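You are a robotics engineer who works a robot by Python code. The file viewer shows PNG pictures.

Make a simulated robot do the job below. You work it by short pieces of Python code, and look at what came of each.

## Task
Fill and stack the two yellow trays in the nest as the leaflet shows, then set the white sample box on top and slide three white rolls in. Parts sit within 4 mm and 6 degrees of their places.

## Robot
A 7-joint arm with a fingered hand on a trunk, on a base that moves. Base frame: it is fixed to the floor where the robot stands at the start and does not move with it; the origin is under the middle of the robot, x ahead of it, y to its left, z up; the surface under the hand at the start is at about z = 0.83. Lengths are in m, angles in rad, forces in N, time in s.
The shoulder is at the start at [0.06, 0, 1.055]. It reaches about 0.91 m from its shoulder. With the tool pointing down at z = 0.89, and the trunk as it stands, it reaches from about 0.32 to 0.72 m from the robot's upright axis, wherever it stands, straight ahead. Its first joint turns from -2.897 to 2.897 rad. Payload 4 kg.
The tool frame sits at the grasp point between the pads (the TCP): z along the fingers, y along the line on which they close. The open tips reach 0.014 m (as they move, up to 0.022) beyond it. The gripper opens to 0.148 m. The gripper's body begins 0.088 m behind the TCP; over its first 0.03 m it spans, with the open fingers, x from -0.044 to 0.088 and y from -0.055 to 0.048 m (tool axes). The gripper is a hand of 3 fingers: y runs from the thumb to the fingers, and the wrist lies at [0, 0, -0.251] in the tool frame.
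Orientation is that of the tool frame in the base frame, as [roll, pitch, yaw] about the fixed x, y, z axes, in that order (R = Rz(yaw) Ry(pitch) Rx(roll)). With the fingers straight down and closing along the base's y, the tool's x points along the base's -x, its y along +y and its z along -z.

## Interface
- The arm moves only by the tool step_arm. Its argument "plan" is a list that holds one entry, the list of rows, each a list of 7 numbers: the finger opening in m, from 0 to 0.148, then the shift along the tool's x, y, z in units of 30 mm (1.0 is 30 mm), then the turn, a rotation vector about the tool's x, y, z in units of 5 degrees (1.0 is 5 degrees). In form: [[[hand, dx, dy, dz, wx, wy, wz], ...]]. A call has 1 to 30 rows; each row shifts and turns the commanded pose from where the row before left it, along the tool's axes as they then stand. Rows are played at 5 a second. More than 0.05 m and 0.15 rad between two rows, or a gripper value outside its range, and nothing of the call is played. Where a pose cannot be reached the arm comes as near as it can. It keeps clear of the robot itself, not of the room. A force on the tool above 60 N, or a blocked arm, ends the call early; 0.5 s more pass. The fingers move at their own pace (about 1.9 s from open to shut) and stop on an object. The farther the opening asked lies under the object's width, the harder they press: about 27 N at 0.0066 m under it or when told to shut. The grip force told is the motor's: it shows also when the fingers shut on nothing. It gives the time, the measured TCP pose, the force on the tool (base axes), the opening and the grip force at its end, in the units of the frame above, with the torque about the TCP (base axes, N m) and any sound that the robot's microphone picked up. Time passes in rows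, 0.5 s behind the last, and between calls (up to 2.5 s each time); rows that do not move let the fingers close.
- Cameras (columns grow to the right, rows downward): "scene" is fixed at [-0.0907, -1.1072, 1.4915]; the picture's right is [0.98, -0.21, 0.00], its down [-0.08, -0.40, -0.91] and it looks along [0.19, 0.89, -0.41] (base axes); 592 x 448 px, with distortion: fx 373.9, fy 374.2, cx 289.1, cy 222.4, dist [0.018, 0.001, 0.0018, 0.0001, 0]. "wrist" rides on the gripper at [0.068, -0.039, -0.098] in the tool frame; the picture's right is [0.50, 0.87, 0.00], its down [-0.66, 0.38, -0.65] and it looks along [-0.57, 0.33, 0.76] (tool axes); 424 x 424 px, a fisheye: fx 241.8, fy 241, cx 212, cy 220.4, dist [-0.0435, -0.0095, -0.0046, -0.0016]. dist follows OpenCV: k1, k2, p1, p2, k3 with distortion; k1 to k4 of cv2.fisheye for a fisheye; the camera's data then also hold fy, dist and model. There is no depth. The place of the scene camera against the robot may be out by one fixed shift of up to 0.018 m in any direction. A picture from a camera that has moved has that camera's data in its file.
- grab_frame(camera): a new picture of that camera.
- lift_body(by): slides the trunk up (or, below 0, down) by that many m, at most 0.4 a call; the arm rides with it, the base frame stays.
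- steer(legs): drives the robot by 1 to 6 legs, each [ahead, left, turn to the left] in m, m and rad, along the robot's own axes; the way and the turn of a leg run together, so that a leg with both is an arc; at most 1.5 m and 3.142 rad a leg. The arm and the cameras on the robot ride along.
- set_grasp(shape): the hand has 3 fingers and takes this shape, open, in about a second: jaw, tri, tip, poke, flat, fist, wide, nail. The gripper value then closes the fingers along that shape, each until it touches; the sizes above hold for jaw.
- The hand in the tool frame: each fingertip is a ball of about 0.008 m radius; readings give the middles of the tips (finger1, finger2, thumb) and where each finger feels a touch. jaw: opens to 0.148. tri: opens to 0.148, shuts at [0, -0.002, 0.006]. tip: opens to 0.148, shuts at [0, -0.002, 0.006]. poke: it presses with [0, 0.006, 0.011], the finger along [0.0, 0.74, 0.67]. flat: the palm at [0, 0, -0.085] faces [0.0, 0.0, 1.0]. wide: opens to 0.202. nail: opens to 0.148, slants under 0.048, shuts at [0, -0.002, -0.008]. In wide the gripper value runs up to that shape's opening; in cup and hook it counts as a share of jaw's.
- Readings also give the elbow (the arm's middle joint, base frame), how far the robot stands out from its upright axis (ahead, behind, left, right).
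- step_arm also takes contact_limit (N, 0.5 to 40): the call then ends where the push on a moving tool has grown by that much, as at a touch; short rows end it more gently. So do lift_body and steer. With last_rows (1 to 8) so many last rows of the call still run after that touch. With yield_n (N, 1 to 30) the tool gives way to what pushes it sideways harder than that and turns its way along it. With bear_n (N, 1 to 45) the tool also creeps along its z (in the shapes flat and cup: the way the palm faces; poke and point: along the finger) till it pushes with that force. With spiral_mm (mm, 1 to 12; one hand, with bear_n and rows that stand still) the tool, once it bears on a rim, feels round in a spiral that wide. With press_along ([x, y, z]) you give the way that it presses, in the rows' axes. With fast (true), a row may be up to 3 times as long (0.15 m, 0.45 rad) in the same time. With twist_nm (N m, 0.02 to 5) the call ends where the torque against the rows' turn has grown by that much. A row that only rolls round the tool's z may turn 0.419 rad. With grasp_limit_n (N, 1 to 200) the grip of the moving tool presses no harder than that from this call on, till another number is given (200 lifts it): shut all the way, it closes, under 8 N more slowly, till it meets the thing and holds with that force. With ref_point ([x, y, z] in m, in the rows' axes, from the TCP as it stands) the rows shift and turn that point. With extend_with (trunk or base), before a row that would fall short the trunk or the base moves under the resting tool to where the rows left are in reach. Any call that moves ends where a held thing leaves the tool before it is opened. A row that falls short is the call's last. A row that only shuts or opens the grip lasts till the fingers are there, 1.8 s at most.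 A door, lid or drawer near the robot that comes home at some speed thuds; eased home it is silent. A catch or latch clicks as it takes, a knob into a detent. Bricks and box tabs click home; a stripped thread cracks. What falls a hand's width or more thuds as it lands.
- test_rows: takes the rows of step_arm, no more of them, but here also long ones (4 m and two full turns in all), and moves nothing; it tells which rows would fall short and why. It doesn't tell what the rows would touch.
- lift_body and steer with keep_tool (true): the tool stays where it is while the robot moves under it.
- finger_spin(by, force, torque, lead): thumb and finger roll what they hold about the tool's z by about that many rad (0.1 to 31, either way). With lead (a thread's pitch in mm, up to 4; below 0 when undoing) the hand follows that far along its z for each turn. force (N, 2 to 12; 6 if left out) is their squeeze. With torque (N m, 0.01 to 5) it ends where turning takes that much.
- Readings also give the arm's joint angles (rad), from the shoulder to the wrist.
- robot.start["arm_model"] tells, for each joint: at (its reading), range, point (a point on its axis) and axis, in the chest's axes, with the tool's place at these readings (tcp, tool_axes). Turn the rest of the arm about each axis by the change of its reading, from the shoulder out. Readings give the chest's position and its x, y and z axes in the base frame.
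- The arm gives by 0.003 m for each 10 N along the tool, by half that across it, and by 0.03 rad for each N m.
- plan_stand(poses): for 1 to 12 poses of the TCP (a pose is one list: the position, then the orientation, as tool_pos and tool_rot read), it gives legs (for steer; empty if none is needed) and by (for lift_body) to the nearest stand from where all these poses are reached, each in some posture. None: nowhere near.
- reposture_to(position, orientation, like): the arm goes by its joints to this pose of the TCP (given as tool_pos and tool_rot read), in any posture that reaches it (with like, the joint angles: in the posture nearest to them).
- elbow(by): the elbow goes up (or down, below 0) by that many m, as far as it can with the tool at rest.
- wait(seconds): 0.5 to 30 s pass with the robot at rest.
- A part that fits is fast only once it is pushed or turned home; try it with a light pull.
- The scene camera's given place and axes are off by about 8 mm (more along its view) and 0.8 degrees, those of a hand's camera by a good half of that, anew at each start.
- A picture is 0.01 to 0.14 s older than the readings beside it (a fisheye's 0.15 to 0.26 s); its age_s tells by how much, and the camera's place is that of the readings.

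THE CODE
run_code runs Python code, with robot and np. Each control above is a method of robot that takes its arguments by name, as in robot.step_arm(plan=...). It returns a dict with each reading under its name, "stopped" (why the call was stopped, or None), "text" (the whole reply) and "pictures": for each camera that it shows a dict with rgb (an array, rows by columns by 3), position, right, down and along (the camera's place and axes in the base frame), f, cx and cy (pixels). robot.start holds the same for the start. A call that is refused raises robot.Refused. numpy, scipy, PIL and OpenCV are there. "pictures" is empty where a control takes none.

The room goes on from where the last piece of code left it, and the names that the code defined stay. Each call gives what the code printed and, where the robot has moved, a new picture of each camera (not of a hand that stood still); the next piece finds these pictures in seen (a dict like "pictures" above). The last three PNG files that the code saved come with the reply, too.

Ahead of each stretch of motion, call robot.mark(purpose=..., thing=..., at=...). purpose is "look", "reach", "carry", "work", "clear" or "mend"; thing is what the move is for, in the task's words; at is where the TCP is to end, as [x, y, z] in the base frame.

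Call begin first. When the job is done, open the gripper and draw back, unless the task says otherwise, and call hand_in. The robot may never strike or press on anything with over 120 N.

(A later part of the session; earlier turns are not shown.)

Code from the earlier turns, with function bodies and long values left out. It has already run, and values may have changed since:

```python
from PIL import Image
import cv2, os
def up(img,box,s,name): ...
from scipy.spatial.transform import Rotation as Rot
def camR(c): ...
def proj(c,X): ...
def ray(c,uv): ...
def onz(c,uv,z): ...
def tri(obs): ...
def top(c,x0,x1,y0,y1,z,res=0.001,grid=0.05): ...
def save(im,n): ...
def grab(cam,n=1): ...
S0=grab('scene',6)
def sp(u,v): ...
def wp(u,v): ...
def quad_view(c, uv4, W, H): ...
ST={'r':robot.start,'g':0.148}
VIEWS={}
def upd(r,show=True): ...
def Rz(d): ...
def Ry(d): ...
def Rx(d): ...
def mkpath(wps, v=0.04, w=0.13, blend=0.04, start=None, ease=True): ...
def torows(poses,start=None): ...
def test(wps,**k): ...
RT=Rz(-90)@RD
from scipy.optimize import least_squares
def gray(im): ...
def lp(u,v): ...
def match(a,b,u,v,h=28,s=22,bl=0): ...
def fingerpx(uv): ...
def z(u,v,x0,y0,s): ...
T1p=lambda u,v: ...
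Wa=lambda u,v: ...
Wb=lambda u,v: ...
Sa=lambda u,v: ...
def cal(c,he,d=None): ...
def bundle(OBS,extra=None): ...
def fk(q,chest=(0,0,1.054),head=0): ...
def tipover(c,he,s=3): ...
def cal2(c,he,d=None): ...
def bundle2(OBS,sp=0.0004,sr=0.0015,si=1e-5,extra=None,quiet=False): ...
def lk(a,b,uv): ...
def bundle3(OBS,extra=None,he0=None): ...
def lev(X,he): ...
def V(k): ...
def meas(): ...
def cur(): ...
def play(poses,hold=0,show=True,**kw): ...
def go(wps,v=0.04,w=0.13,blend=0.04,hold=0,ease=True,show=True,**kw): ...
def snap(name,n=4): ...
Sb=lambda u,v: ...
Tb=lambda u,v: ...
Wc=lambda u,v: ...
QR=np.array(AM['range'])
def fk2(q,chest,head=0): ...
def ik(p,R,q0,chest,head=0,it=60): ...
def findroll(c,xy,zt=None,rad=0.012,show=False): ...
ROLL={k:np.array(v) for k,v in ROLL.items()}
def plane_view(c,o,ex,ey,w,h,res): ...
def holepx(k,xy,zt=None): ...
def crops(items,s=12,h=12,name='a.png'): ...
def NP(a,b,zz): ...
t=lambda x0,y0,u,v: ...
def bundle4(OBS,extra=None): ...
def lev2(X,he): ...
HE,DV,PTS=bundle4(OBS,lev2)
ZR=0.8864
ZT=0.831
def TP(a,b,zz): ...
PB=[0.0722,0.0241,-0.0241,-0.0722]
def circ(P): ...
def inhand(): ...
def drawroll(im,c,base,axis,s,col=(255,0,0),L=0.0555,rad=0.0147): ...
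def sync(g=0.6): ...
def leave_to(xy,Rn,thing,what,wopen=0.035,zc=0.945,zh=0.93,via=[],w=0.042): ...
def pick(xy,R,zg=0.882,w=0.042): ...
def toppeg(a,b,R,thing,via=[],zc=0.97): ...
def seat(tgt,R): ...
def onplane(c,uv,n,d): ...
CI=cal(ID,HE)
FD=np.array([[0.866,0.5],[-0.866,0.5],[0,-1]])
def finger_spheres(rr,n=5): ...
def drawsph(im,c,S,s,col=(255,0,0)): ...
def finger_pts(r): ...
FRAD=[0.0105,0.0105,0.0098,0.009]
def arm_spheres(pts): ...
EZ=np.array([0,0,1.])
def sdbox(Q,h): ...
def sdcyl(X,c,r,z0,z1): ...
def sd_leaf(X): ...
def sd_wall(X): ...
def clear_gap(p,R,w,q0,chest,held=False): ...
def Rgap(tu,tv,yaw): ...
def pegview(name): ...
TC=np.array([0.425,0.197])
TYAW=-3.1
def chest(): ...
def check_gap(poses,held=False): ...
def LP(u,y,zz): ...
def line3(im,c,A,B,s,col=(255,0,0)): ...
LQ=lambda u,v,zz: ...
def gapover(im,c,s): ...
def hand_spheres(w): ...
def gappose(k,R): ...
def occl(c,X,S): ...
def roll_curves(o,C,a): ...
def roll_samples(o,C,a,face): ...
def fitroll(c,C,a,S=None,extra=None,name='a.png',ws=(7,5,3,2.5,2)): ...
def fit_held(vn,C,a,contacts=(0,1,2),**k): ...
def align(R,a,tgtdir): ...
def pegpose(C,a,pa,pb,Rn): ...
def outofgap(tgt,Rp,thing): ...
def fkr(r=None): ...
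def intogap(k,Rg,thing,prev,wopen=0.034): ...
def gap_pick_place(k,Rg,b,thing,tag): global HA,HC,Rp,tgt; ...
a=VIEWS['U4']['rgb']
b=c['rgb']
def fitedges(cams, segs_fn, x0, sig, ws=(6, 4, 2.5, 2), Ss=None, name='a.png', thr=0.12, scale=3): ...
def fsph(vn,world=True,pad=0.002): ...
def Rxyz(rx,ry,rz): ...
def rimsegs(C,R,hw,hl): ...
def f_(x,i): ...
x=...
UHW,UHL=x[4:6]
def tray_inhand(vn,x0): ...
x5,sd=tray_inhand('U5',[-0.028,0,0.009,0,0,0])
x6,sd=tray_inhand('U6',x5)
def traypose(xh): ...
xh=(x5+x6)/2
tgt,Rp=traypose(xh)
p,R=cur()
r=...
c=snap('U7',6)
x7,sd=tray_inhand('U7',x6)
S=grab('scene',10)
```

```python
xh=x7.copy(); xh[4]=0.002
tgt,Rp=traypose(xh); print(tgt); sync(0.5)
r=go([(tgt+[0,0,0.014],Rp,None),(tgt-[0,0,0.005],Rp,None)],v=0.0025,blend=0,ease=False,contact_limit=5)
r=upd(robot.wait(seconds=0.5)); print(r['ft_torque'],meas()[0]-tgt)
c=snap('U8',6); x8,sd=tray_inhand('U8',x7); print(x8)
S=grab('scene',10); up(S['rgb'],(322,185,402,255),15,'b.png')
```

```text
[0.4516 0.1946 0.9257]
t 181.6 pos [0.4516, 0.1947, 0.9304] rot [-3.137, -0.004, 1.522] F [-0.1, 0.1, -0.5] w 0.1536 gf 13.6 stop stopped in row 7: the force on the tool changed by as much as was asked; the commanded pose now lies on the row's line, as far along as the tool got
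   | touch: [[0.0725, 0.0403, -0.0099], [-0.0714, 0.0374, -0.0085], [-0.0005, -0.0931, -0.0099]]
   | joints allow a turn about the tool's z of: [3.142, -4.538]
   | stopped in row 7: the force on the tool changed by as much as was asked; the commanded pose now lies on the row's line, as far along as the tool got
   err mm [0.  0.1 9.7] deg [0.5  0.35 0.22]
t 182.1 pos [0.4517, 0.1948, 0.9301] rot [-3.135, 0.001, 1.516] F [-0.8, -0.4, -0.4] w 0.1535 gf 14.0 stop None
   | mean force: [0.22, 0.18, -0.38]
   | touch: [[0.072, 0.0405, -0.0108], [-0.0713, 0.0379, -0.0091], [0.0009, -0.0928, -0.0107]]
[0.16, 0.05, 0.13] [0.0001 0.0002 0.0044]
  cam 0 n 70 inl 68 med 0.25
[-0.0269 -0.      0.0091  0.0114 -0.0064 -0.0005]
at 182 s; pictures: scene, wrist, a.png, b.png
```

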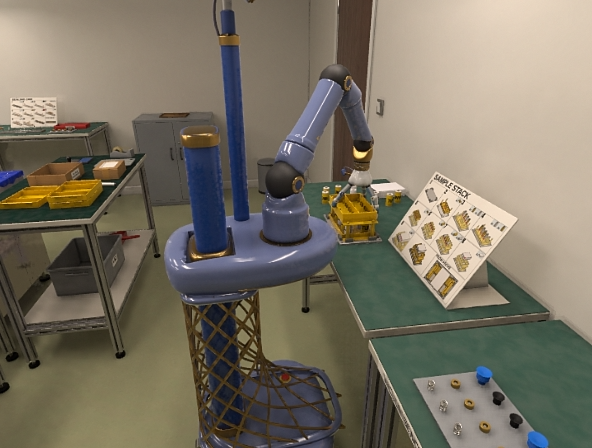

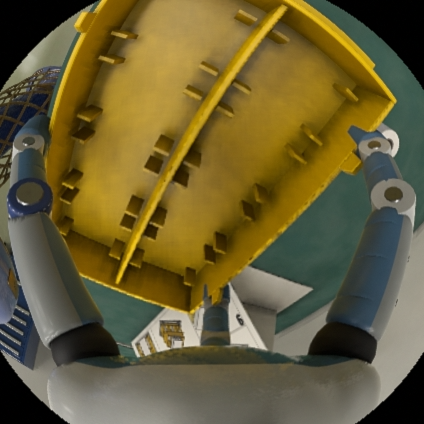

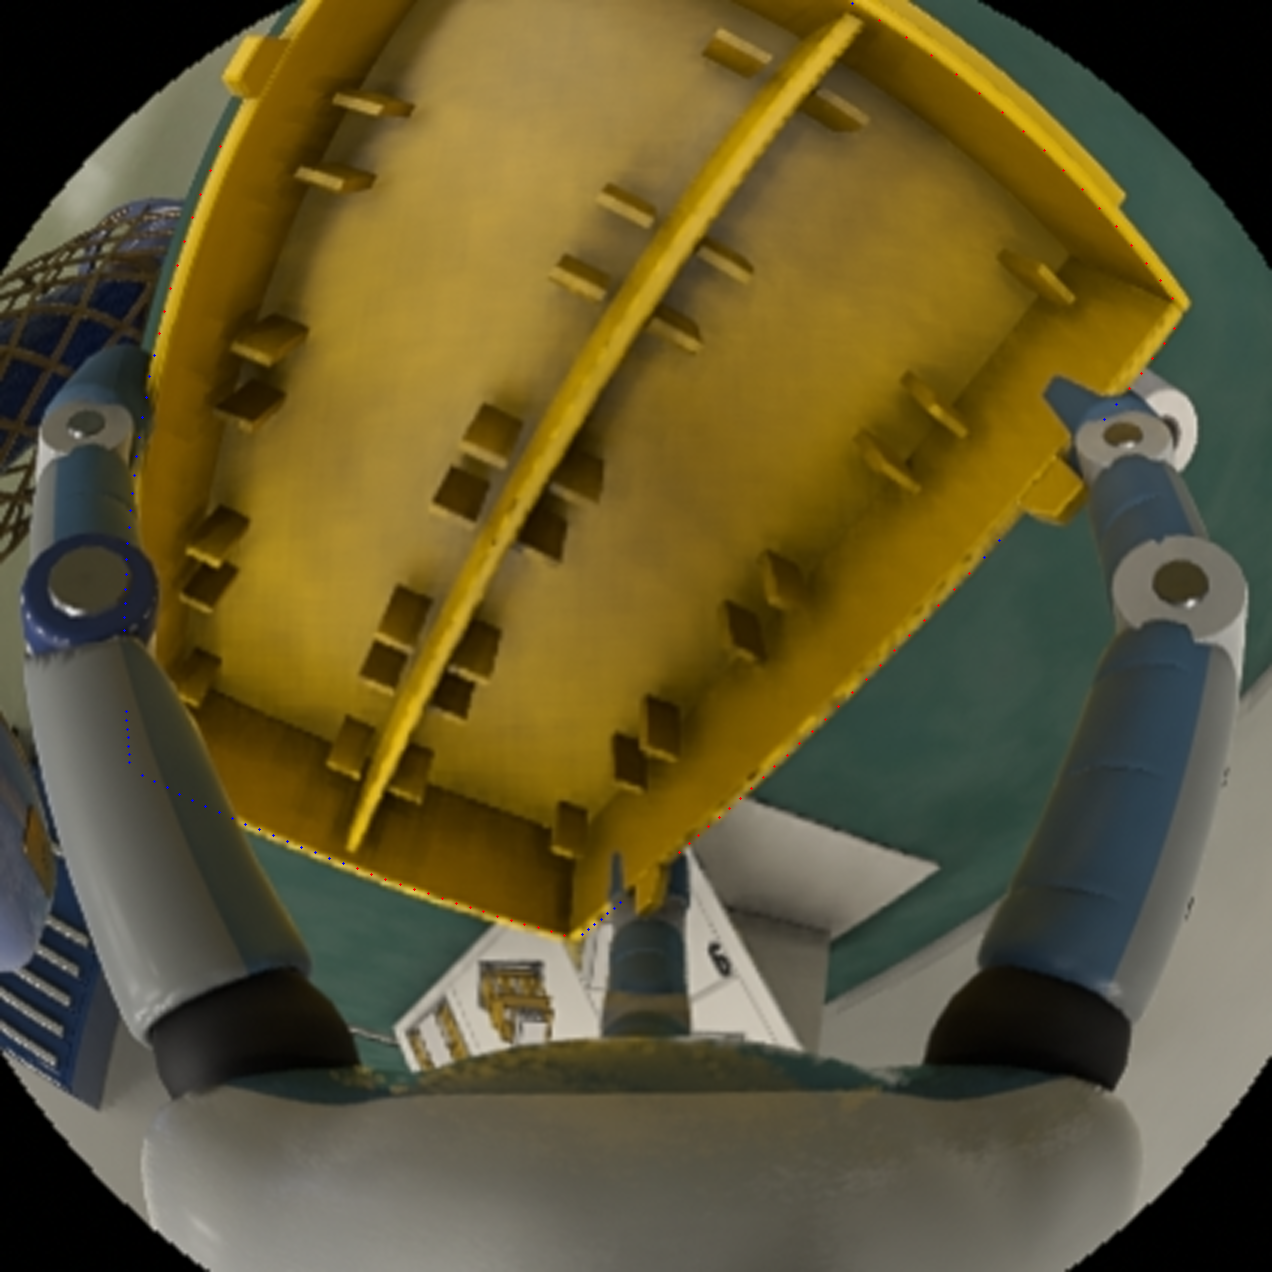

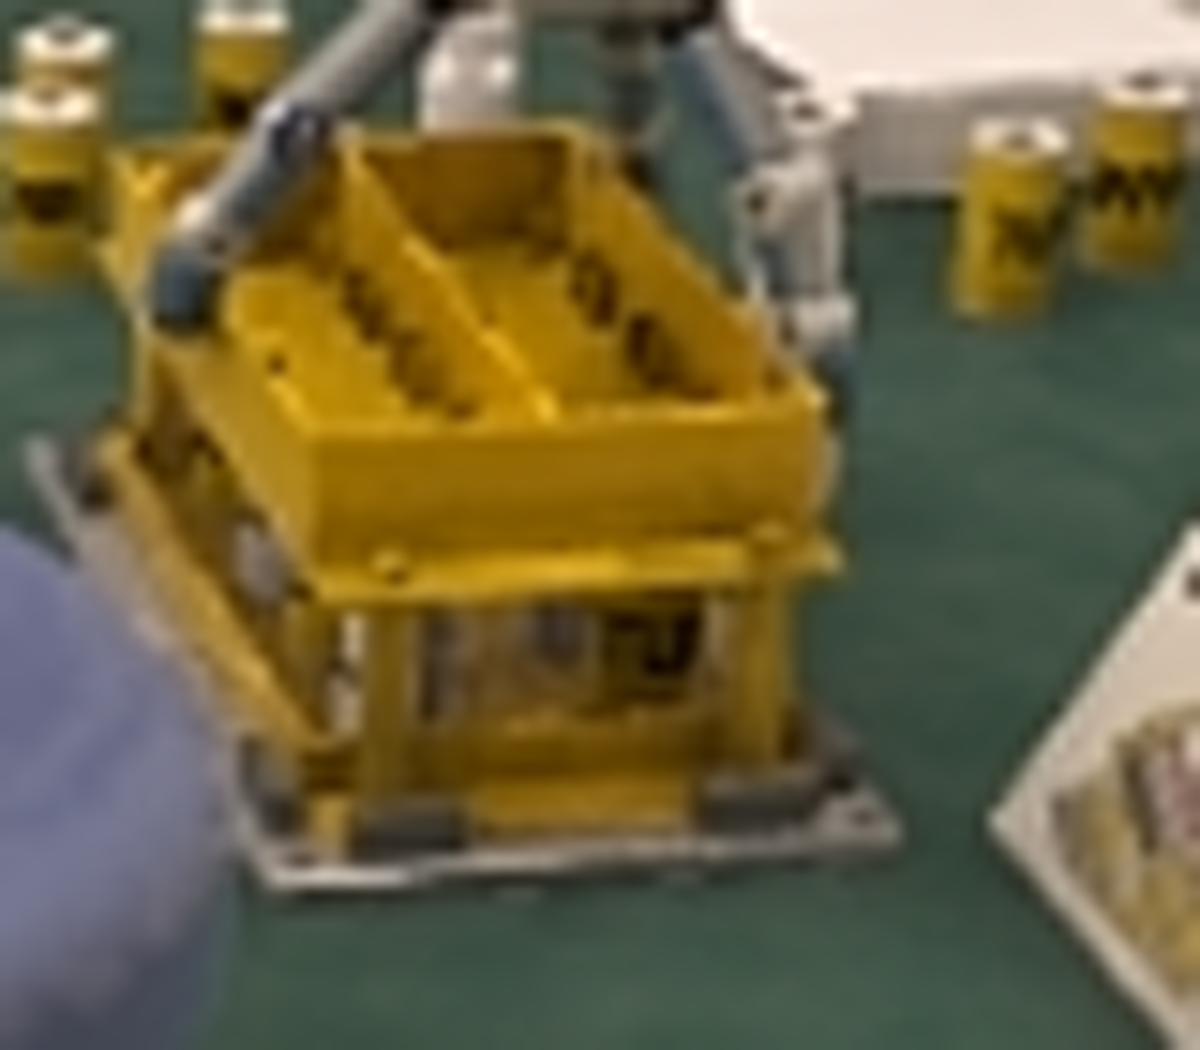

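```python
ST['cmd']=meas(); p,R=cur()
r=go([(p-[0,0,0.005],Rz(0.25)@R,None)],v=0.0017,ease=False,contact_limit=5)
r=upd(robot.wait(seconds=0.5)); print(r['ft_torque'],meas()[0]-tgt)
S=grab('scene',10); up(S['rgb'],(322,185,402,255),15,'b.png')
cN=V('N4')
print(tri([(cN,t(327,76,232,160)),(V('P2'),proj(V('P2'),TP(.0475,.1135,.91)))]))
crops([(k,TP(a*.0475,b*.1135,zz)) for zz in(0.899,0.912) for k,a,b in [('P3',-1,-1),('P2',-1,-1),('Y4h',-1,1),('N4',1,-1),('N4',1,1),('Wh2p',1,1)]],name='a.png')
```

```text
t 183.2 pos [0.452, 0.1951, 0.9295] rot [-3.131, -0.003, 1.517] F [-0.1, 0.9, -0.4] w 0.1536 gf 16.2 stop stopped in row 3: the force on the tool changed by as much as was asked; the commanded pose now lies on the row's line, as far along as the tool got
   | touch: [[0.0719, 0.0391, -0.0105], [-0.0702, 0.0386, -0.0083], [0.0002, -0.0929, -0.0101]]
   | joints allow a turn about the tool's z of: [3.142, -4.538]
   | stopped in row 3: the force on the tool changed by as much as was asked; the commanded pose now lies on the row's line, as far along as the tool got
   err mm [0.3 0.3 4.4] deg [ 0.24  0.22 -0.19]
t 183.7 pos [0.4511, 0.194, 0.9301] rot [-3.138, 0.002, 1.515] F [-0.5, -0.3, -1.0] w 0.1531 gf 13.4 stop None
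   | mean force: [0.05, 0.51, -0.69]
   | touch: [[0.0715, 0.0384, -0.0102], [-0.0702, 0.0378, -0.0097], [0.0001, -0.0932, -0.0099]]
[0.18, 0.07, 0.02] [-0.0005 -0.0006  0.0044]
(array([0.4801, 0.3092, 0.9096]), [array([-0.6, -0.8]), array([-0.2,  0.8])])
0 P3 47 56 | 1 P2 90 42 | 2 Y4h 33 111 | 3 N4 179 257 | 4 N4 324 73 | 5 Wh2p 360 119 | 6 P3 35 60 | 7 P2 75 44 | 8 Y4h 23 119 | 9 N4 178 266 | 10 N4 332 77 | 11 Wh2p 371 127 |
at 184 s; pictures: scene, wrist, b.png, a.png
```

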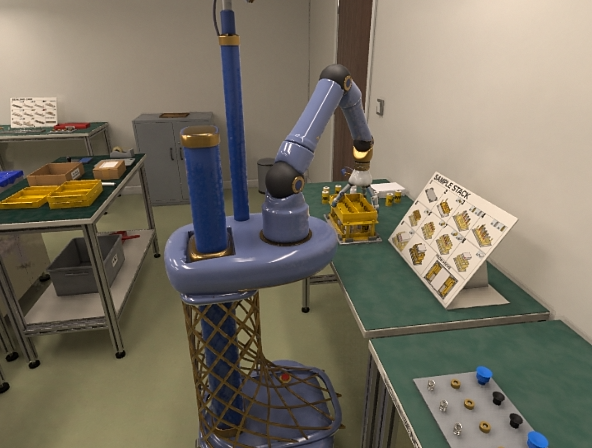

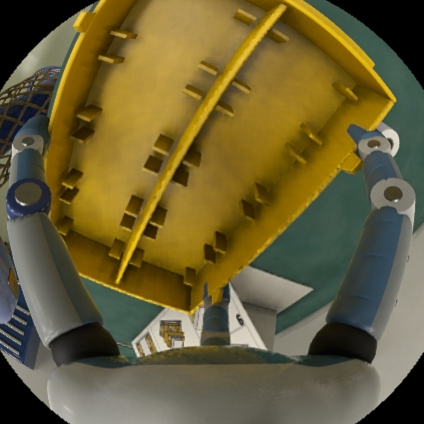

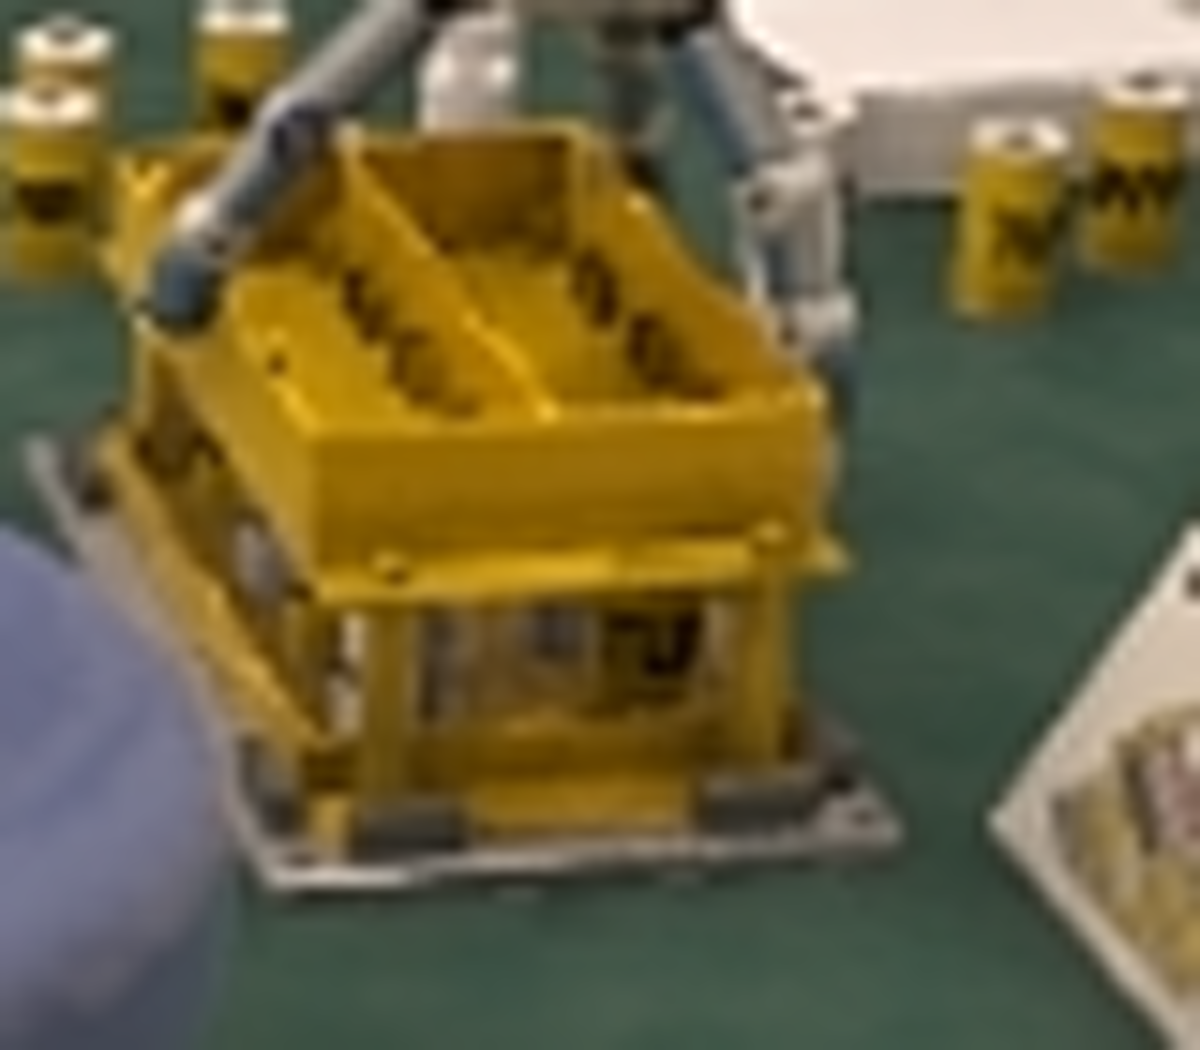

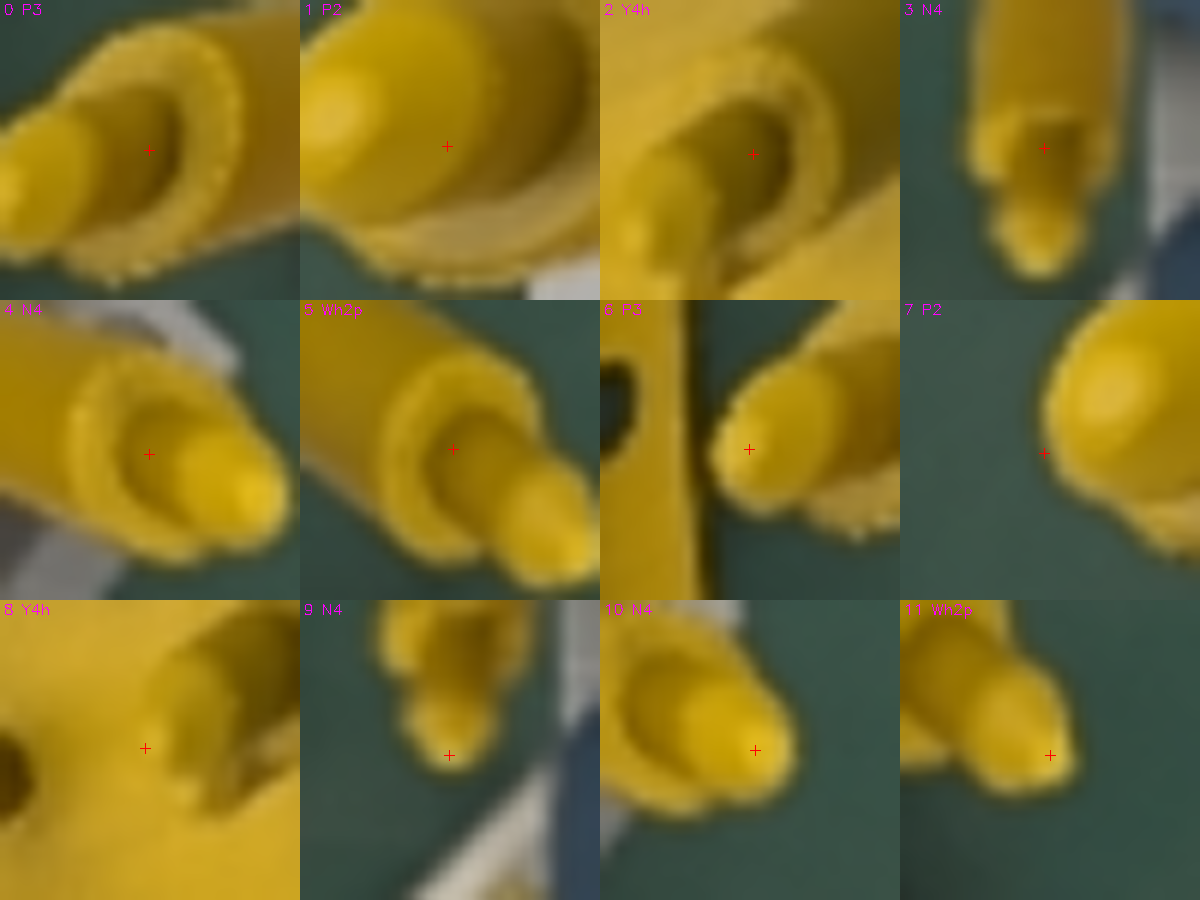

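```python
for k in ['Y1','Y4','Wr1','Wr2','Yr3','Wh1','Wh2','Yh3']: ROLL.pop(k,None)
print(onz(V('Y4h'),wp(920,908),ZR),onz(V('Y1h'),wp(926,908),ZR))
ROLL['W9']=onz(V('Y1h'),wp(926,908),ZR)[0,:2]
cs=cal(S0,HE)
print('Y6',onz(cs,Sa(232,107),ZR),'Y3',onz(cs,Sa(114,124),ZR),'W9',onz(cs,Sa(388,105),ZR),'W8',onz(cs,Sa(384,148),ZR))
for zz in (0.866,0.870): print('box',onz(V('Y4h'),[wp(805,905),wp(778,1015)],zz),onz(V('Y1h'),[wp(770,975),wp(940,953),wp(898,1040)],zz),onz(cs,[Sa(533,100),Sa(805,72),Sa(900,135)],zz))
print(onz(V('Y4h'),[wp(800,847),wp(950,832)],ZT),onz(V('Y1h'),[wp(765,922),wp(940,911)],ZT))
BOX=dict(c=np.array([0.729,0.535,0.850]),h=np.array([0.076,0.054,0.019]),yaw=-1.0)
ZB=0.8995; ZRIM=ZB+0.038; ZFL=ZB+0.0025
def stack_boxes():
    B=[((0,0,(0.831+ZFL)/2),(0.066,0.124,(ZFL-0.831)/2))]
    for s in(1,-1):
        B+=[((s*0.064,0,ZB+0.019),(0.0011,0.102,0.019)),((0,s*0.1008,ZB+0.019),(0.065,0.0011,0.019))]
        for s2 in(1,-1): B+=[((s*0.064,s2*0.062,ZRIM+0.004),(0.0012,0.005,0.004)),((s*0.0475,s2*0.1135,0.906),(0.004,0.004,0.006))]
    B+=[((0,0,ZB+0.0165),(0.0011,0.1,0.0165))]
    return B
LAID=[]; BOXON=[]
def sd_stack(X):
    Q=(X-np.r_[TC,0])@Rz(TYAW); d=np.min([sdbox(Q-np.array(c),np.array(h)) for c,h in stack_boxes()+BOXON],0)
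    for a,b in LAID:
        e=np.stack([np.hypot(Q[:,1]-b,Q[:,2]-ZFL-0.0147)-0.0147,np.abs(Q[:,0]-a)-0.0275],-1)
        d=np.minimum(d,np.linalg.norm(np.maximum(e,0),axis=-1)+np.minimum(e.max(-1),0))
    return d
def sd_scene(X,skip=()):
    D={'table':X[:,2]-ZT+np.maximum(0.27-X[:,0],0)*5,'wall':sd_wall(X),'leaf':sd_leaf(X),'stack':sd_stack(X)}
    if BOX and 'box' not in skip: D['box']=sdbox((X-BOX['c'])@Rz(BOX['yaw']),BOX['h'])
    for k,xy in ROLL.items():
        if k not in skip: D[k]=sdcyl(X,xy,0.0147,ZT,ZR)
    return D
def hand_clear(p,R,w,skip=(),extraS=None):
    H=hand_spheres(w); H=np.vstack([finger_spheres([w/2+0.008]*3,6),H[30:]])
    if extraS is not None: H=np.vstack([H,extraS])
    D=sd_scene(p+H[:,:3]@R.T,skip); D={k:float((d-H[:,3]).min()) for k,d in D.items()}
    return D
FP=np.array([[-0.5,0.866,0],[-0.866,-0.5,0],[0,0,1.]]); FP=Rot.from_matrix(FP).as_matrix()   # rows: X',Y',Z' in the tool frame
PINCH=FP.T@[0,0.013,0.0055]
def Rpick(az,tau):
    d=Rz(az)[:,0]; t_=np.radians(tau); Zp=np.sin(t_)*d-np.cos(t_)*EZ; Yp=np.cos(t_)*d+np.sin(t_)*EZ
    return np.c_[np.cross(Yp,Zp),Yp,Zp]@FP
TAU=46; HP_=0.0435
def pickpose(k,az,tau=TAU,h=HP_):
    R=Rpick(az,tau); return np.r_[ROLL[k],ZT+h]-R@PINCH,R
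def placepose(a,b,zax,C=None,A=None,pitch=0,roll=0):
    if C is None:
        R0=Rpick(0,TAU); A=R0.T@EZ; C=PINCH-A*(HP_-0.0275)
    R=Rpick(TYAW,TAU-90); ea=Rz(TYAW)[:,0]
    R=align(R,A,Rz(TYAW)@Ry(-pitch)[:,0]); R=Rot.from_rotvec(ea*np.radians(roll)).as_matrix()@R
    return TP(a,b,zax)-R@C,R
def qmargin(q): return np.minimum(q-QR[:,0],QR[:,1]-q)
for ch in [np.array([0.04,0.25,1.1525])]:
    rem=dict(ROLL)
    for k in ['Y2','Y3','Y6','Y7','Yf1','Yf2','W5','Wa','W8','W9','Wb']:
        out=[]
        for az in range(-60,61,10):
            p,R=pickpose(k,az); D=hand_clear(p,R,0.042,skip=[k,'table']+[j for j in ROLL if j not in rem]); D.pop('table'); kk=min(D,key=D.get)
            q,e=ik(p,R,[-0.5,0.3,0,2,0,0.3,-1.8],ch); out.append('%d:%d%s/%.2f%s'%(az,D[kk]*1000,kk,qmargin(q).min(),'!' if e>1e-3 else ''))
        print(k,' '.join(out)); rem.pop(k)
    print(hand_clear(*pickpose('Y2',0),0.042)['table'])
    for a in (0.032,-0.032):
        for b in PB:
            for roll in (-15,0,15):
                for zax in np.arange(0.925,0.96,0.001):
                    p,R=placepose(a,b,zax,roll=roll)
                    if hand_clear(p,R,0.037)['stack']>0.001: break
                q,e=ik(p,R,[0,0.8,0,1.2,0,1.5,-2],ch); print(a,b,roll,round(zax,3),'q6',q[5].round(2),'q7',q[6].round(2),round(e,4),end=' | ')
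            print()
```

```text
[[0.6387 0.5315 0.8864]] [[0.5616 0.5404 0.8864]]
Y6 [[0.4885 0.5554 0.8864]] Y3 [[0.4254 0.5445 0.8864]] W9 [[0.5632 0.5406 0.8864]] W8 [[0.5393 0.4818 0.8864]]
box [[0.6608 0.4842 0.866 ]
 [0.8132 0.4869 0.866 ]] [[0.6622 0.4835 0.866 ]
 [0.6611 0.5819 0.866 ]
 [0.8259 0.5989 0.866 ]] [[0.659  0.5872 0.866 ]
 [0.8113 0.5965 0.866 ]
 [0.8121 0.4957 0.866 ]]
box [[0.6535 0.4828 0.87  ]
 [0.8022 0.4853 0.87  ]] [[0.6529 0.4822 0.87  ]
 [0.6518 0.5781 0.87  ]
 [0.8124 0.5947 0.87  ]] [[0.6542 0.5762 0.87  ]
 [0.8054 0.5855 0.87  ]
 [0.8062 0.4853 0.87  ]]
[[0.6629 0.4867 0.831 ]
 [0.6633 0.5684 0.831 ]] [[0.664  0.484  0.831 ]
 [0.6756 0.5942 0.831 ]]
Y2 -60:6Y3/0.76 -50:3Y3/0.65 -40:1Y3/0.53 -30:2Y3/0.41 -20:3Y3/0.29 -10:6Y3/0.18 0:9Y3/0.08 10:12Y3/0.57! 20:16Y3/0.57! 30:20Y3/0.57! 40:17stack/0.57! 50:12stack/0.00! 60:12stack/0.00!
Y3 -60:14Y6/0.80 -50:16Y6/0.22! -40:20Y6/0.73 -30:25Y6/0.63 -20:30Y6/0.50 -10:35Y6/0.38 0:39Y6/0.27 10:42W5/0.18 20:39Y6/0.10 30:34Y6/0.57! 40:29Y6/0.57! 50:24Y6/0.47! 60:20Y6/0.08
Y6 -60:30W9/0.39! -50:34W9/0.43! -40:33W5/0.45 -30:30W5/0.55 -20:28W5/0.64 -10:24W5/0.52 0:21W5/0.41 10:18W5/0.32 20:18W5/0.25 30:20W5/0.21 40:23W5/0.20 50:22W8/0.23 60:10W5/0.26
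Y7 -60:-21W5/0.65 -50:-14W5/0.66 -40:0W5/0.53 -30:12W5/0.41 -20:19W8/0.30 -10:15stack/0.21 0:-3stack/0.14 10:-10stack/0.09 20:-16stack/0.57! 30:-11stack/0.09 40:-10stack/0.14 50:-11stack/0.21 60:-10stack/0.30
Yf1 -60:4Wb/0.68 -50:-5Wb/0.73 -40:-17Wb/0.77 -30:-20Wb/0.83 -20:-9Wb/0.75 -10:1Wb/0.67 0:11Wb/0.61 10:8Wa/0.58 20:9Wb/0.58 30:7Wb/0.62 40:6Wb/0.68 50:7Wb/0.48 60:10Wb/0.44
Yf2 -60:-20box/0.54 -50:-14box/0.63 -40:-4box/0.69 -30:7box/0.75 -20:6Wb/0.83 -10:-6Wb/0.92 0:-7Wb/0.85 10:4Wb/0.82 20:20Wb/0.82 30:26box/0.66 40:29box/0.68 50:32box/0.41 60:36box/0.32
W5 -60:6W8/0.65 -50:8W8/0.67 -40:12W8/0.63 -30:17W8/0.50 -20:21W8/0.38 -10:26W8/0.27 0:31W8/0.18 10:36W8/0.11 20:26stack/0.57! 30:14stack/0.57! 40:6stack/0.40! 50:3stack/0.11 60:3stack/0.18
Wa -60:0stack/0.61 -50:-10stack/0.49 -40:-17stack/0.37 -30:-17stack/0.28 -20:-19stack/0.20 -10:-32stack/0.14 0:-33stack/0.11 10:-31stack/0.12 20:-29stack/0.15 30:-23stack/0.09 40:-16stack/0.15 50:-11stack/0.40 60:-11stack/0.20
W8 -60:5W9/0.43 -50:2W9/0.48! -40:1W9/0.63 -30:2W9/0.66 -20:4W9/0.54 -10:7W9/0.43 0:9W9/0.34 10:12W9/0.27 20:16W9/0.23 30:21W9/0.22 40:22stack/0.24 50:22stack/0.29 60:36W9/0.37
W9 -60:56box/0.44 -50:59box/0.46 -40:62box/0.61 -30:66box/0.64 -20:70box/0.76 -10:75box/0.64 0:79box/0.54 10:74box/0.46 20:70box/0.40 30:65box/0.38 40:61Wb/0.39 50:58Wb/0.43 60:37Wb/0.50
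Wb -60:27box/0.60 -50:24box/0.76 -40:23box/0.79 -30:22box/0.76 -20:22box/0.64 -10:23box/0.55 0:24stack/0.48 10:18stack/0.43 20:28stack/0.42 30:37box/0.44 40:39stack/0.49 50:41stack/0.57 60:49stack/0.67
0.0010635622456324299
0.032 0.0722 -15 0.956 q6 1.63 q7 -1.82 0.0 | 0.032 0.0722 0 0.95 q6 1.59 q7 -2.03 0.0 | 0.032 0.0722 15 0.951 q6 1.59 q7 -2.24 0.0 | 
0.032 0.0241 -15 0.958 q6 1.61 q7 -1.9 0.0 | 0.032 0.0241 0 0.95 q6 1.58 q7 -2.11 0.0 | 0.032 0.0241 15 0.951 q6 1.61 q7 -2.32 0.0 | 
0.032 -0.0241 -15 0.951 q6 1.58 q7 -1.98 0.0 | 0.032 -0.0241 0 0.95 q6 1.59 q7 -2.19 0.0 | 0.032 -0.0241 15 0.958 q6 1.65 q7 -2.4 0.0 | 
0.032 -0.0722 -15 0.951 q6 1.57 q7 -2.06 0.0 | 0.032 -0.0722 0 0.95 q6 1.6 q7 -2.27 0.0 | 0.032 -0.0722 15 0.956 q6 1.68 q7 -2.48 0.0 | 
-0.032 0.0722 -15 0.956 q6 1.47 q7 -1.79 0.0 | -0.032 0.0722 0 0.95 q6 1.43 q7 -2.03 0.0 | -0.032 0.0722 15 0.946 q6 1.42 q7 -2.27 0.0 | 
-0.032 0.0241 -15 0.946 q6 1.43 q7 -1.87 0.0 | -0.032 0.0241 0 0.938 q6 1.4 q7 -2.11 0.0 | -0.032 0.0241 15 0.946 q6 1.44 q7 -2.35 0.0 | 
-0.032 -0.0241 -15 0.946 q6 1.41 q7 -1.95 0.0 | -0.032 -0.0241 0 0.938 q6 1.4 q7 -2.19 0.0 | -0.032 -0.0241 15 0.946 q6 1.47 q7 -2.43 0.0 | 
-0.032 -0.0722 -15 0.946 q6 1.4 q7 -2.03 0.0 | -0.032 -0.0722 0 0.95 q6 1.44 q7 -2.27 0.0 | -0.032 -0.0722 15 0.956 q6 1.52 q7 -2.51 0.0 |
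at 184 s; pictures: none, as the robot has not moved
```

```python
import inspect
print(ST['g'], ST['cmd'], meas())
print(FP, PINCH, TAU, HP_)
print(list(VIEWS.keys()))
```

```text
0.15 (array([0.452 , 0.1951, 0.9295]), array([[ 0.0538,  0.9985, -0.0104],
       [ 0.9985, -0.0537,  0.0036],
       [ 0.003 , -0.0106, -0.9999]])) (array([0.4511, 0.194 , 0.9301]), array([[ 0.0558,  0.9984, -0.0037],
       [ 0.9984, -0.0558, -0.0018],
       [-0.002 , -0.0036, -1.    ]]))
[[-0.5    0.866  0.   ]
 [-0.866 -0.5    0.   ]
 [ 0.     0.     1.   ]] [-0.0113 -0.0065  0.0055] 46 0.0435
['W0', 'L1', 'L2', 'T1', 'S0', 'T1b', 'T2', 'S2', 'T3', 'T4', 'T5', 'N1', 'N2', 'N3', 'N4', 'Y1h', 'Y1g', 'P1', 'Y4h', 'P2', 'S3', 'U1', 'Wr2h', 'P3', 'Wr1h', 'G1', 'G2', 'G3', 'P5', 'Yr3h', 'P6', 'G4', 'Wh2g', 'Wh2p', 'G5', 'Yh3g', 'Yh3p', 'U2', 'U3', 'U4', 'U5', 'U6', 'U7', 'U8']
at 184 s; pictures: none, as the robot has not moved
```

```python
print(ST['r']['fingertips'],ST['r']['gripper_width'])
p,R=cur()
robot.mark(purpose='clear',thing='upper yellow tray',at=[p[0],p[1],1.02])
play([(p,R,0.195)],hold=0)
print(ST['r']['fingertips'])
go([([p[0],p[1],0.96],R,None),([p[0]+0.0,p[1]+0.0,1.02],R,None)],v=0.025,hold=3,contact_limit=None) if False else None
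r=go([([p[0],p[1],1.02],R,None)],v=0.025,hold=3)
c=snap('U9'); save(Image.fromarray(c['rgb']).resize((848,848),Image.LANCZOS),'u9.png') if False else None
up(c['rgb'],(0,0,424,424),2,'u9.png')
s=grab('scene',4); up(s['rgb'],(230,130,450,290),4,'s9.png')
```

```text
[[0.0721, 0.0452, 0.0023], [-0.071, 0.0443, 0.0035], [-0.0001, -0.0985, -0.0047]] 0.1531
t 185.4 pos [0.4524, 0.1943, 0.9291] rot [-3.138, 0.006, 1.516] F [0.1, 0.0, 0.1] w 0.1972 gf 0.0 stop None
   | mean force: [0.15, -0.24, 0.18]
   | joints allow a turn about the tool's z of: [3.142, -4.538]
   err mm [ 0.4 -0.8 -0.4] deg [-0.54 -0.37 -0.06]
[[0.091, 0.0532, -0.0089], [-0.0932, 0.0531, -0.0087], [-0.0004, -0.1065, -0.0129]]
t 187.4 pos [0.4506, 0.194, 1.0218] rot [-3.138, 0.006, 1.516] F [-0.4, 1.2, -0.8] w 0.1954 gf 0.0 stop None
   | mean force: [0.15, 0.47, 0.16]
   | joints allow a turn about the tool's z of: [3.142, -4.538]
   err mm [-1.4 -1.1  1.8] deg [-0.54 -0.37 -0.06]
at 187 s; pictures: scene, wrist, u9.png, s9.png
```

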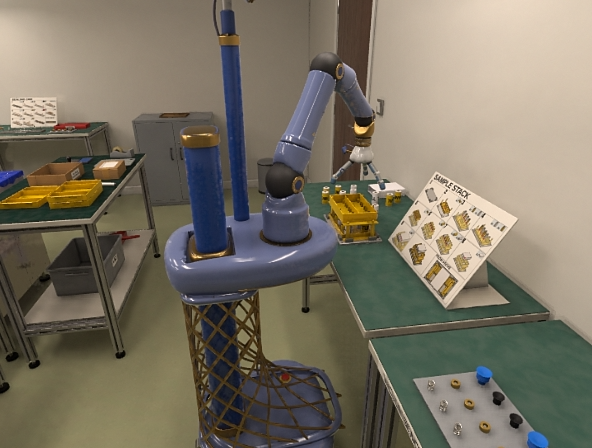

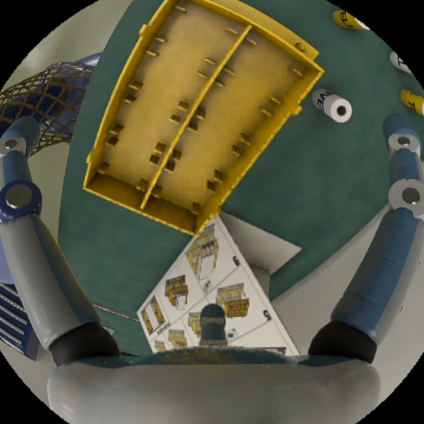

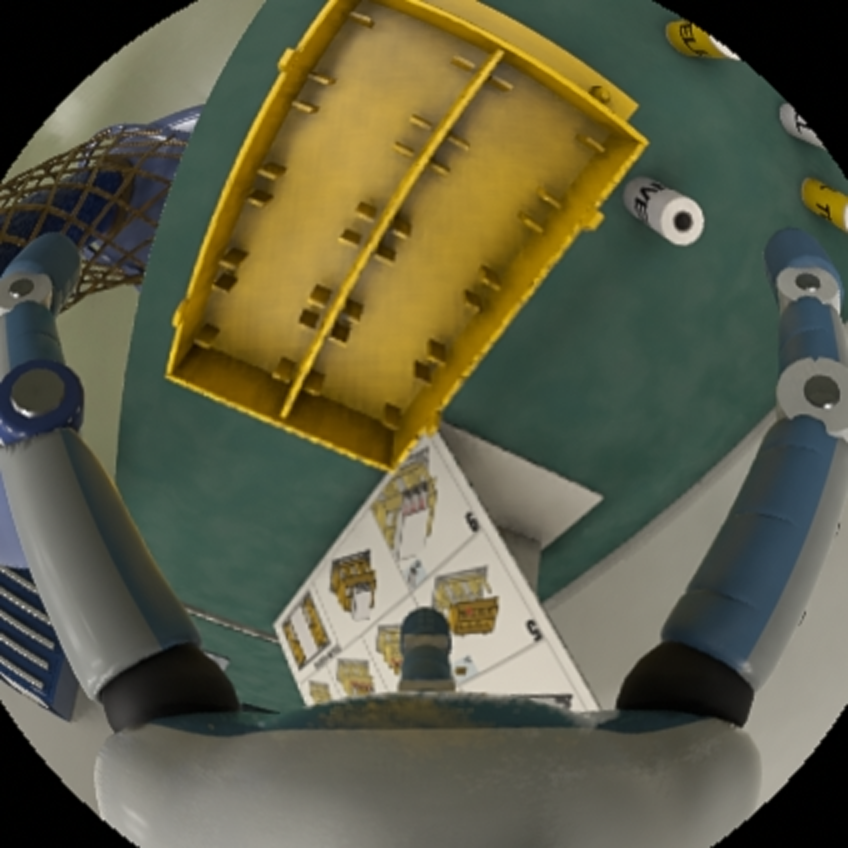

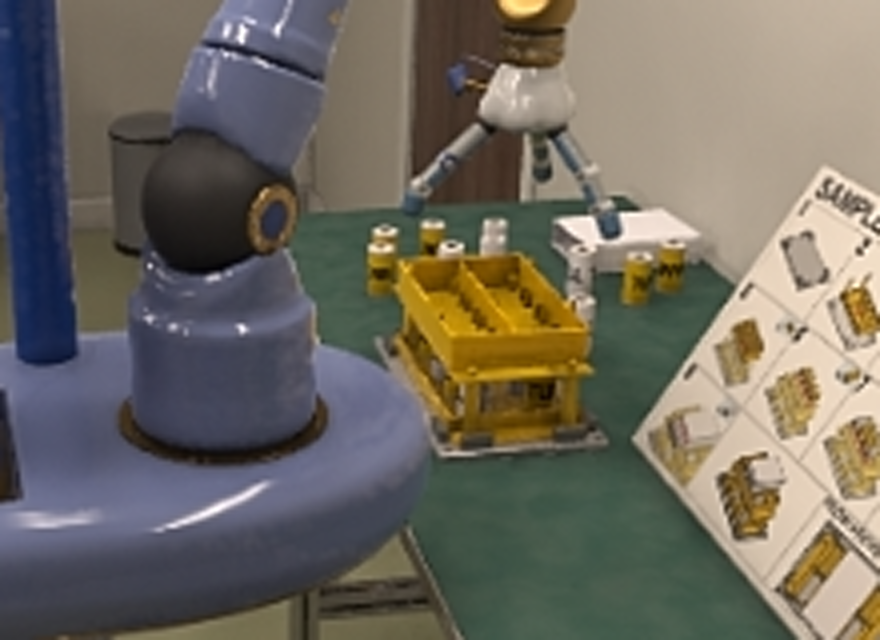

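```python
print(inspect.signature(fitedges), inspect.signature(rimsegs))
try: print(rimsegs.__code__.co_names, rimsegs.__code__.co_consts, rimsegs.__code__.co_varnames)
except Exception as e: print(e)
c=V('U9'); s=3
im=cv2.resize(c['rgb'],None,fx=s,fy=s,interpolation=cv2.INTER_CUBIC)
def rect(im,c,ha,hb,z,s,col=(255,0,0)):
    P=[TP(-ha,-hb,z),TP(ha,-hb,z),TP(ha,hb,z),TP(-ha,hb,z)]
    for i in range(4): line3(im,c,P[i],P[(i+1)%4],s,col)
rect(im,c,0.065,0.102,ZRIM,s)
line3(im,c,TP(0,-0.1,0.9325),TP(0,0.1,0.9325),s,(0,0,255))
save(im[:780,200:1050],'a.png')
t=top(c,0.33,0.52,0.06,0.34,ZRIM,res=0.0003,grid=0.02); save(t,'b.png')
```

```text
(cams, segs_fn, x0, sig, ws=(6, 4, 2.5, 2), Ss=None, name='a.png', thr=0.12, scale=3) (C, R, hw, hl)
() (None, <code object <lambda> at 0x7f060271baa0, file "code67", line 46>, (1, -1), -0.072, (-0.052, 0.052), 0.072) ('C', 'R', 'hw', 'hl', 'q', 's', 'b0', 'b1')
at 187 s; pictures: a.png, b.png
```

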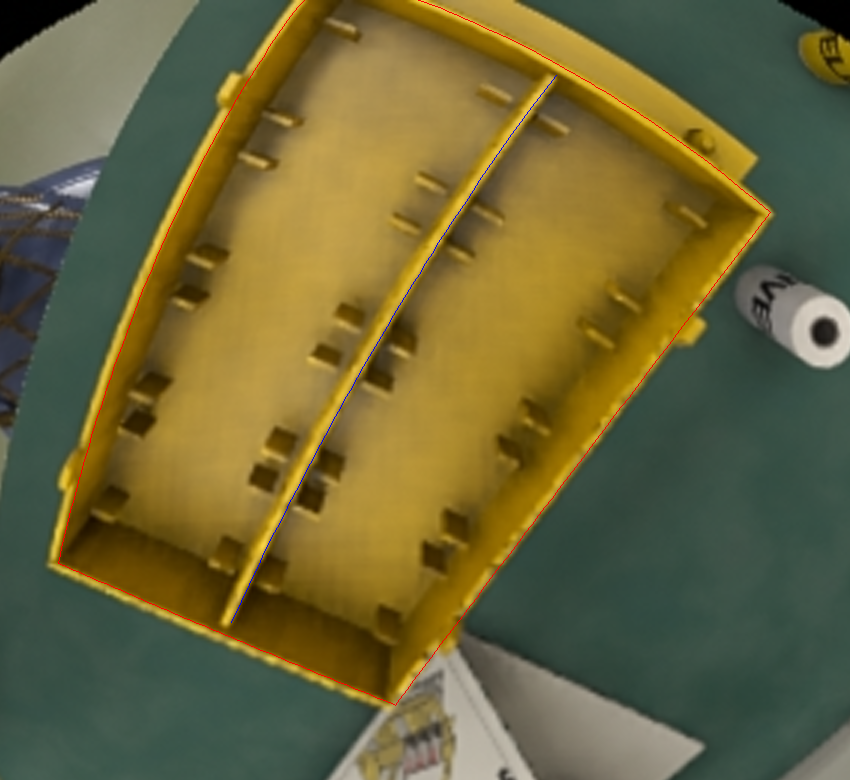

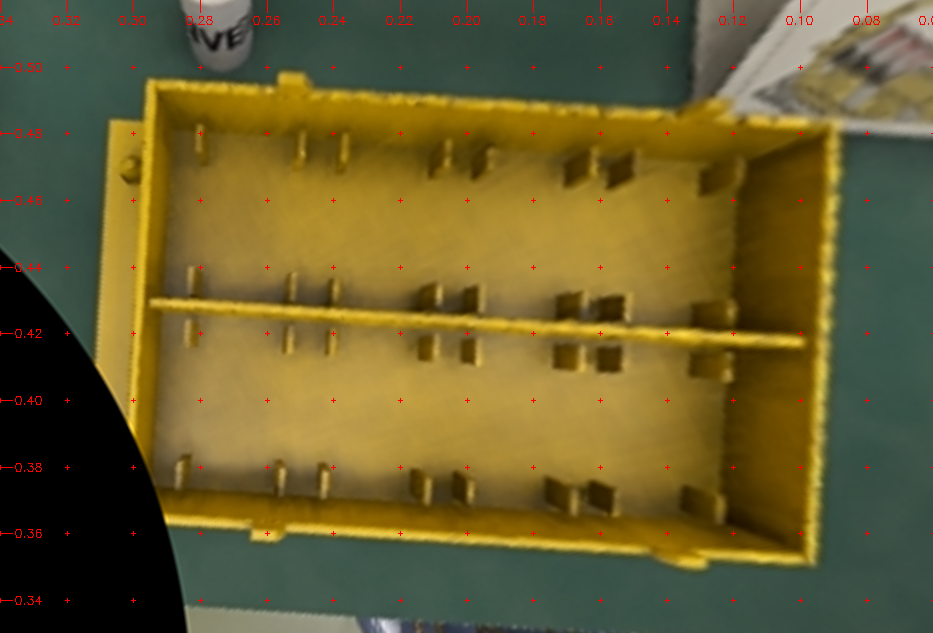

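```python
print(QR, FD, FRAD, finger_pts(0.0228), finger_pts(0.029))
for b in stack_boxes(): print(np.round(b[0],4),np.round(b[1],4))
print(BOX, LAID, BOXON, ZFL)
print(ST['r']['text'])
```

```text
[[-2.8623  2.8623]
 [-1.4661  2.0595]
 [-2.5656  2.5656]
 [ 0.0349  2.5656]
 [-2.8623  2.8623]
 [-2.0071  2.0071]
 [-3.002   3.002 ]] [[ 0.866  0.5  ]
 [-0.866  0.5  ]
 [ 0.    -1.   ]] [0.0105, 0.0105, 0.0098, 0.009] [(0.036, -0.088), (np.float64(0.05313428571428571), np.float64(-0.040671428571428574)), (np.float64(0.03391714285714286), np.float64(-0.012245714285714287)), (0.0268, 0.006)] [(0.036, -0.088), (np.float64(0.0565), np.float64(-0.042)), (np.float64(0.0387), np.float64(-0.0126)), (0.033, 0.006)]
[0.     0.     0.8665] [0.066  0.124  0.0355]
[0.064  0.     0.9185] [0.0011 0.102  0.019 ]
[0.     0.1008 0.9185] [0.065  0.0011 0.019 ]
[0.064  0.062  0.9415] [0.0012 0.005  0.004 ]
[0.0475 0.1135 0.906 ] [0.004 0.004 0.006]
[ 0.064  -0.062   0.9415] [0.0012 0.005  0.004 ]
[ 0.0475 -0.1135  0.906 ] [0.004 0.004 0.006]
[-0.064   0.      0.9185] [0.0011 0.102  0.019 ]
[ 0.     -0.1008  0.9185] [0.065  0.0011 0.019 ]
[-0.064   0.062   0.9415] [0.0012 0.005  0.004 ]
[-0.0475  0.1135  0.906 ] [0.004 0.004 0.006]
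[-0.064  -0.062   0.9415] [0.0012 0.005  0.004 ]
[-0.0475 -0.1135  0.906 ] [0.004 0.004 0.006]
[0.    0.    0.916] [0.0011 0.1    0.0165]
{'c': array([0.729, 0.535, 0.85 ]), 'h': array([0.076, 0.054, 0.019]), 'yaw': -1.0} [] [] 0.9019999999999999
time_s: 187.4
tool_pos: [0.4506, 0.194, 1.0218]
tool_rot: [-3.138, 0.006, 1.516]
contact_force: [-0.4, 1.2, -0.8]
mean force: [0.15, 0.47, 0.16]
ft_torque: [0.05, -0.03, 0.0]
gripper_width: 0.1954
grasp_force: 0.0
shape: wide
fingertips: [[0.091, 0.0532, -0.0089], [-0.0916, 0.053, -0.0088], [-0.0001, -0.1052, -0.0116]]
joint angles: [-0.602, 0.457, 0.124, 1.766, -0.072, 0.929, 0.81]
elbow: [0.2445, 0.005, 1.4389]
joints allow a turn about the tool's z of: [3.142, -4.538]
trunk travel left (down, up): [-0.587, 0.003]
robot x, y, heading: [0.0407, -0.1006, 0.001]
stands out: [0.482, 0.321, 0.396, 0.314]
chest position: [0.0392, -0.1007, 1.1501]
chest axes: [[1.0, 0.0001, -0.0001], [-0.0001, 1.0, -0.0002], [0.0001, 0.0002, 1.0]]
at 187 s; pictures: none, as the robot has not moved
```

```python
FPH=np.array([[0.5,-0.866,0],[0.866,0.5,0],[0,0,1.]])   # free finger (finger1) high
def Rp2(az,tau,F=FPH):
    d=Rz(az)[:,0]; t_=np.radians(tau); Zp=np.sin(t_)*d-np.cos(t_)*EZ; Yp=np.cos(t_)*d+np.sin(t_)*EZ
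    return np.c_[np.cross(Yp,Zp),Yp,Zp]@F
def nominal(tau,hp,F=FPH):
    R0=Rp2(0,tau,F); A=R0.T@EZ; return PINCH-A*(hp-0.0275),A
def place2(a,b,zax,C,A,tau,azf,roll=0,pitch=0,F=FPH):
    R=Rp2(TYAW+azf,tau-90,F); ea=Rz(TYAW+azf)[:,0]
    R=align(R,A,Rz(TYAW+azf)@Ry(-pitch)[:,0]); R=Rot.from_rotvec(Rz(TYAW)[:,0]*np.radians(roll)).as_matrix()@R
    return TP(a,b,zax)-R@C,R
def minh(a,b,tau,hp,azf,roll,F=FPH,w=0.036,pitch=0):
    C,A=nominal(tau,hp,F)
    for z in np.arange(0.917,0.98,0.001):
        p,R=place2(a,b,z,C,A,tau,azf,roll,pitch,F)
        H=np.vstack([finger_spheres([w/2+0.008]*3,6),hand_spheres(w)[30:]])
        if (sd_stack(p+H[:,:3]@R.T)-H[:,3]).min()>0.001: return z
    return 9
for tau in (50,60,70):
  for hp in (0.042,0.046):
    print('tau',tau,'hp',hp)
    LAID[:]=[]
    for a,azf,order in((0.032,0,(1,2,0,3)),(-0.032,180,(1,2,0,3))):
        s=''
        for i in order:
            b=PB[i]
            hs=[minh(a,b,tau,hp,azf,rl) for rl in(-30,-15,0,15,30)]
            s+='  b%d: '%i+' '.join('%3d'%((h-0.9167)*1000) for h in hs)
            LAID.append((a,b))
        print(s)
LAID[:]=[]
```

```text
tau 50 hp 0.042
  b1:  36  27  18  19  28  b2:  28  19  18  27  36  b0:  42  37  30  23  28  b3:  28  23  30  37  42
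  b1:  36  27  18  19  28  b2:  28  19  18  27  36  b0:  42  37  30  23  28  b3:  28  23  30  37  42
tau 50 hp 0.046
  b1:  41  32  23  24  32  b2:  32  24  23  32  41  b0:  42  37  30  24  32  b3:  32  24  30  37  42
  b1:  41  32  23  24  32  b2:  32  24  23  32  41  b0:  42  37  30  24  32  b3:  32  24  30  37  42
tau 60 hp 0.042
  b1:  28  17   8   9  20  b2:  24  17  10  17  28  b0:  42  37  30  23  24  b3:  24  23  30  37  42
  b1:  28  17   8   9  20  b2:  24  17  10  17  28  b0:  42  37  30  23  24  b3:  24  23  30  37  42
tau 60 hp 0.046
  b1:  37  28  19  20  29  b2:  29  20  19  28  37  b0:  42  37  30  23  29  b3:  29  23  30  37  42
  b1:  37  28  19  20  29  b2:  29  20  19  28  37  b0:  42  37  30  23  29  b3:  29  23  30  37  42
tau 70 hp 0.042
  b1:   8   2   0   2   8  b2:  23  17  11   2   8  b0:  43  37  31  24  24  b3:  24  24  31  37  43
  b1:   8   2   0   2   8  b2:  23  17  11   2   8  b0:  43  37  31  24  24  b3:  24  24  31  37  43
tau 70 hp 0.046
  b1:  27  16   7   5  17  b2:  23  17  11  16  27  b0:  43  37  31  24  24  b3:  24  24  31  37  43
  b1:  27  16   7   5  17  b2:  23  17  11  16  27  b0:  43  37  31  24  24  b3:  24  24  31  37  43
at 187 s; pictures: none, as the robot has not moved
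```

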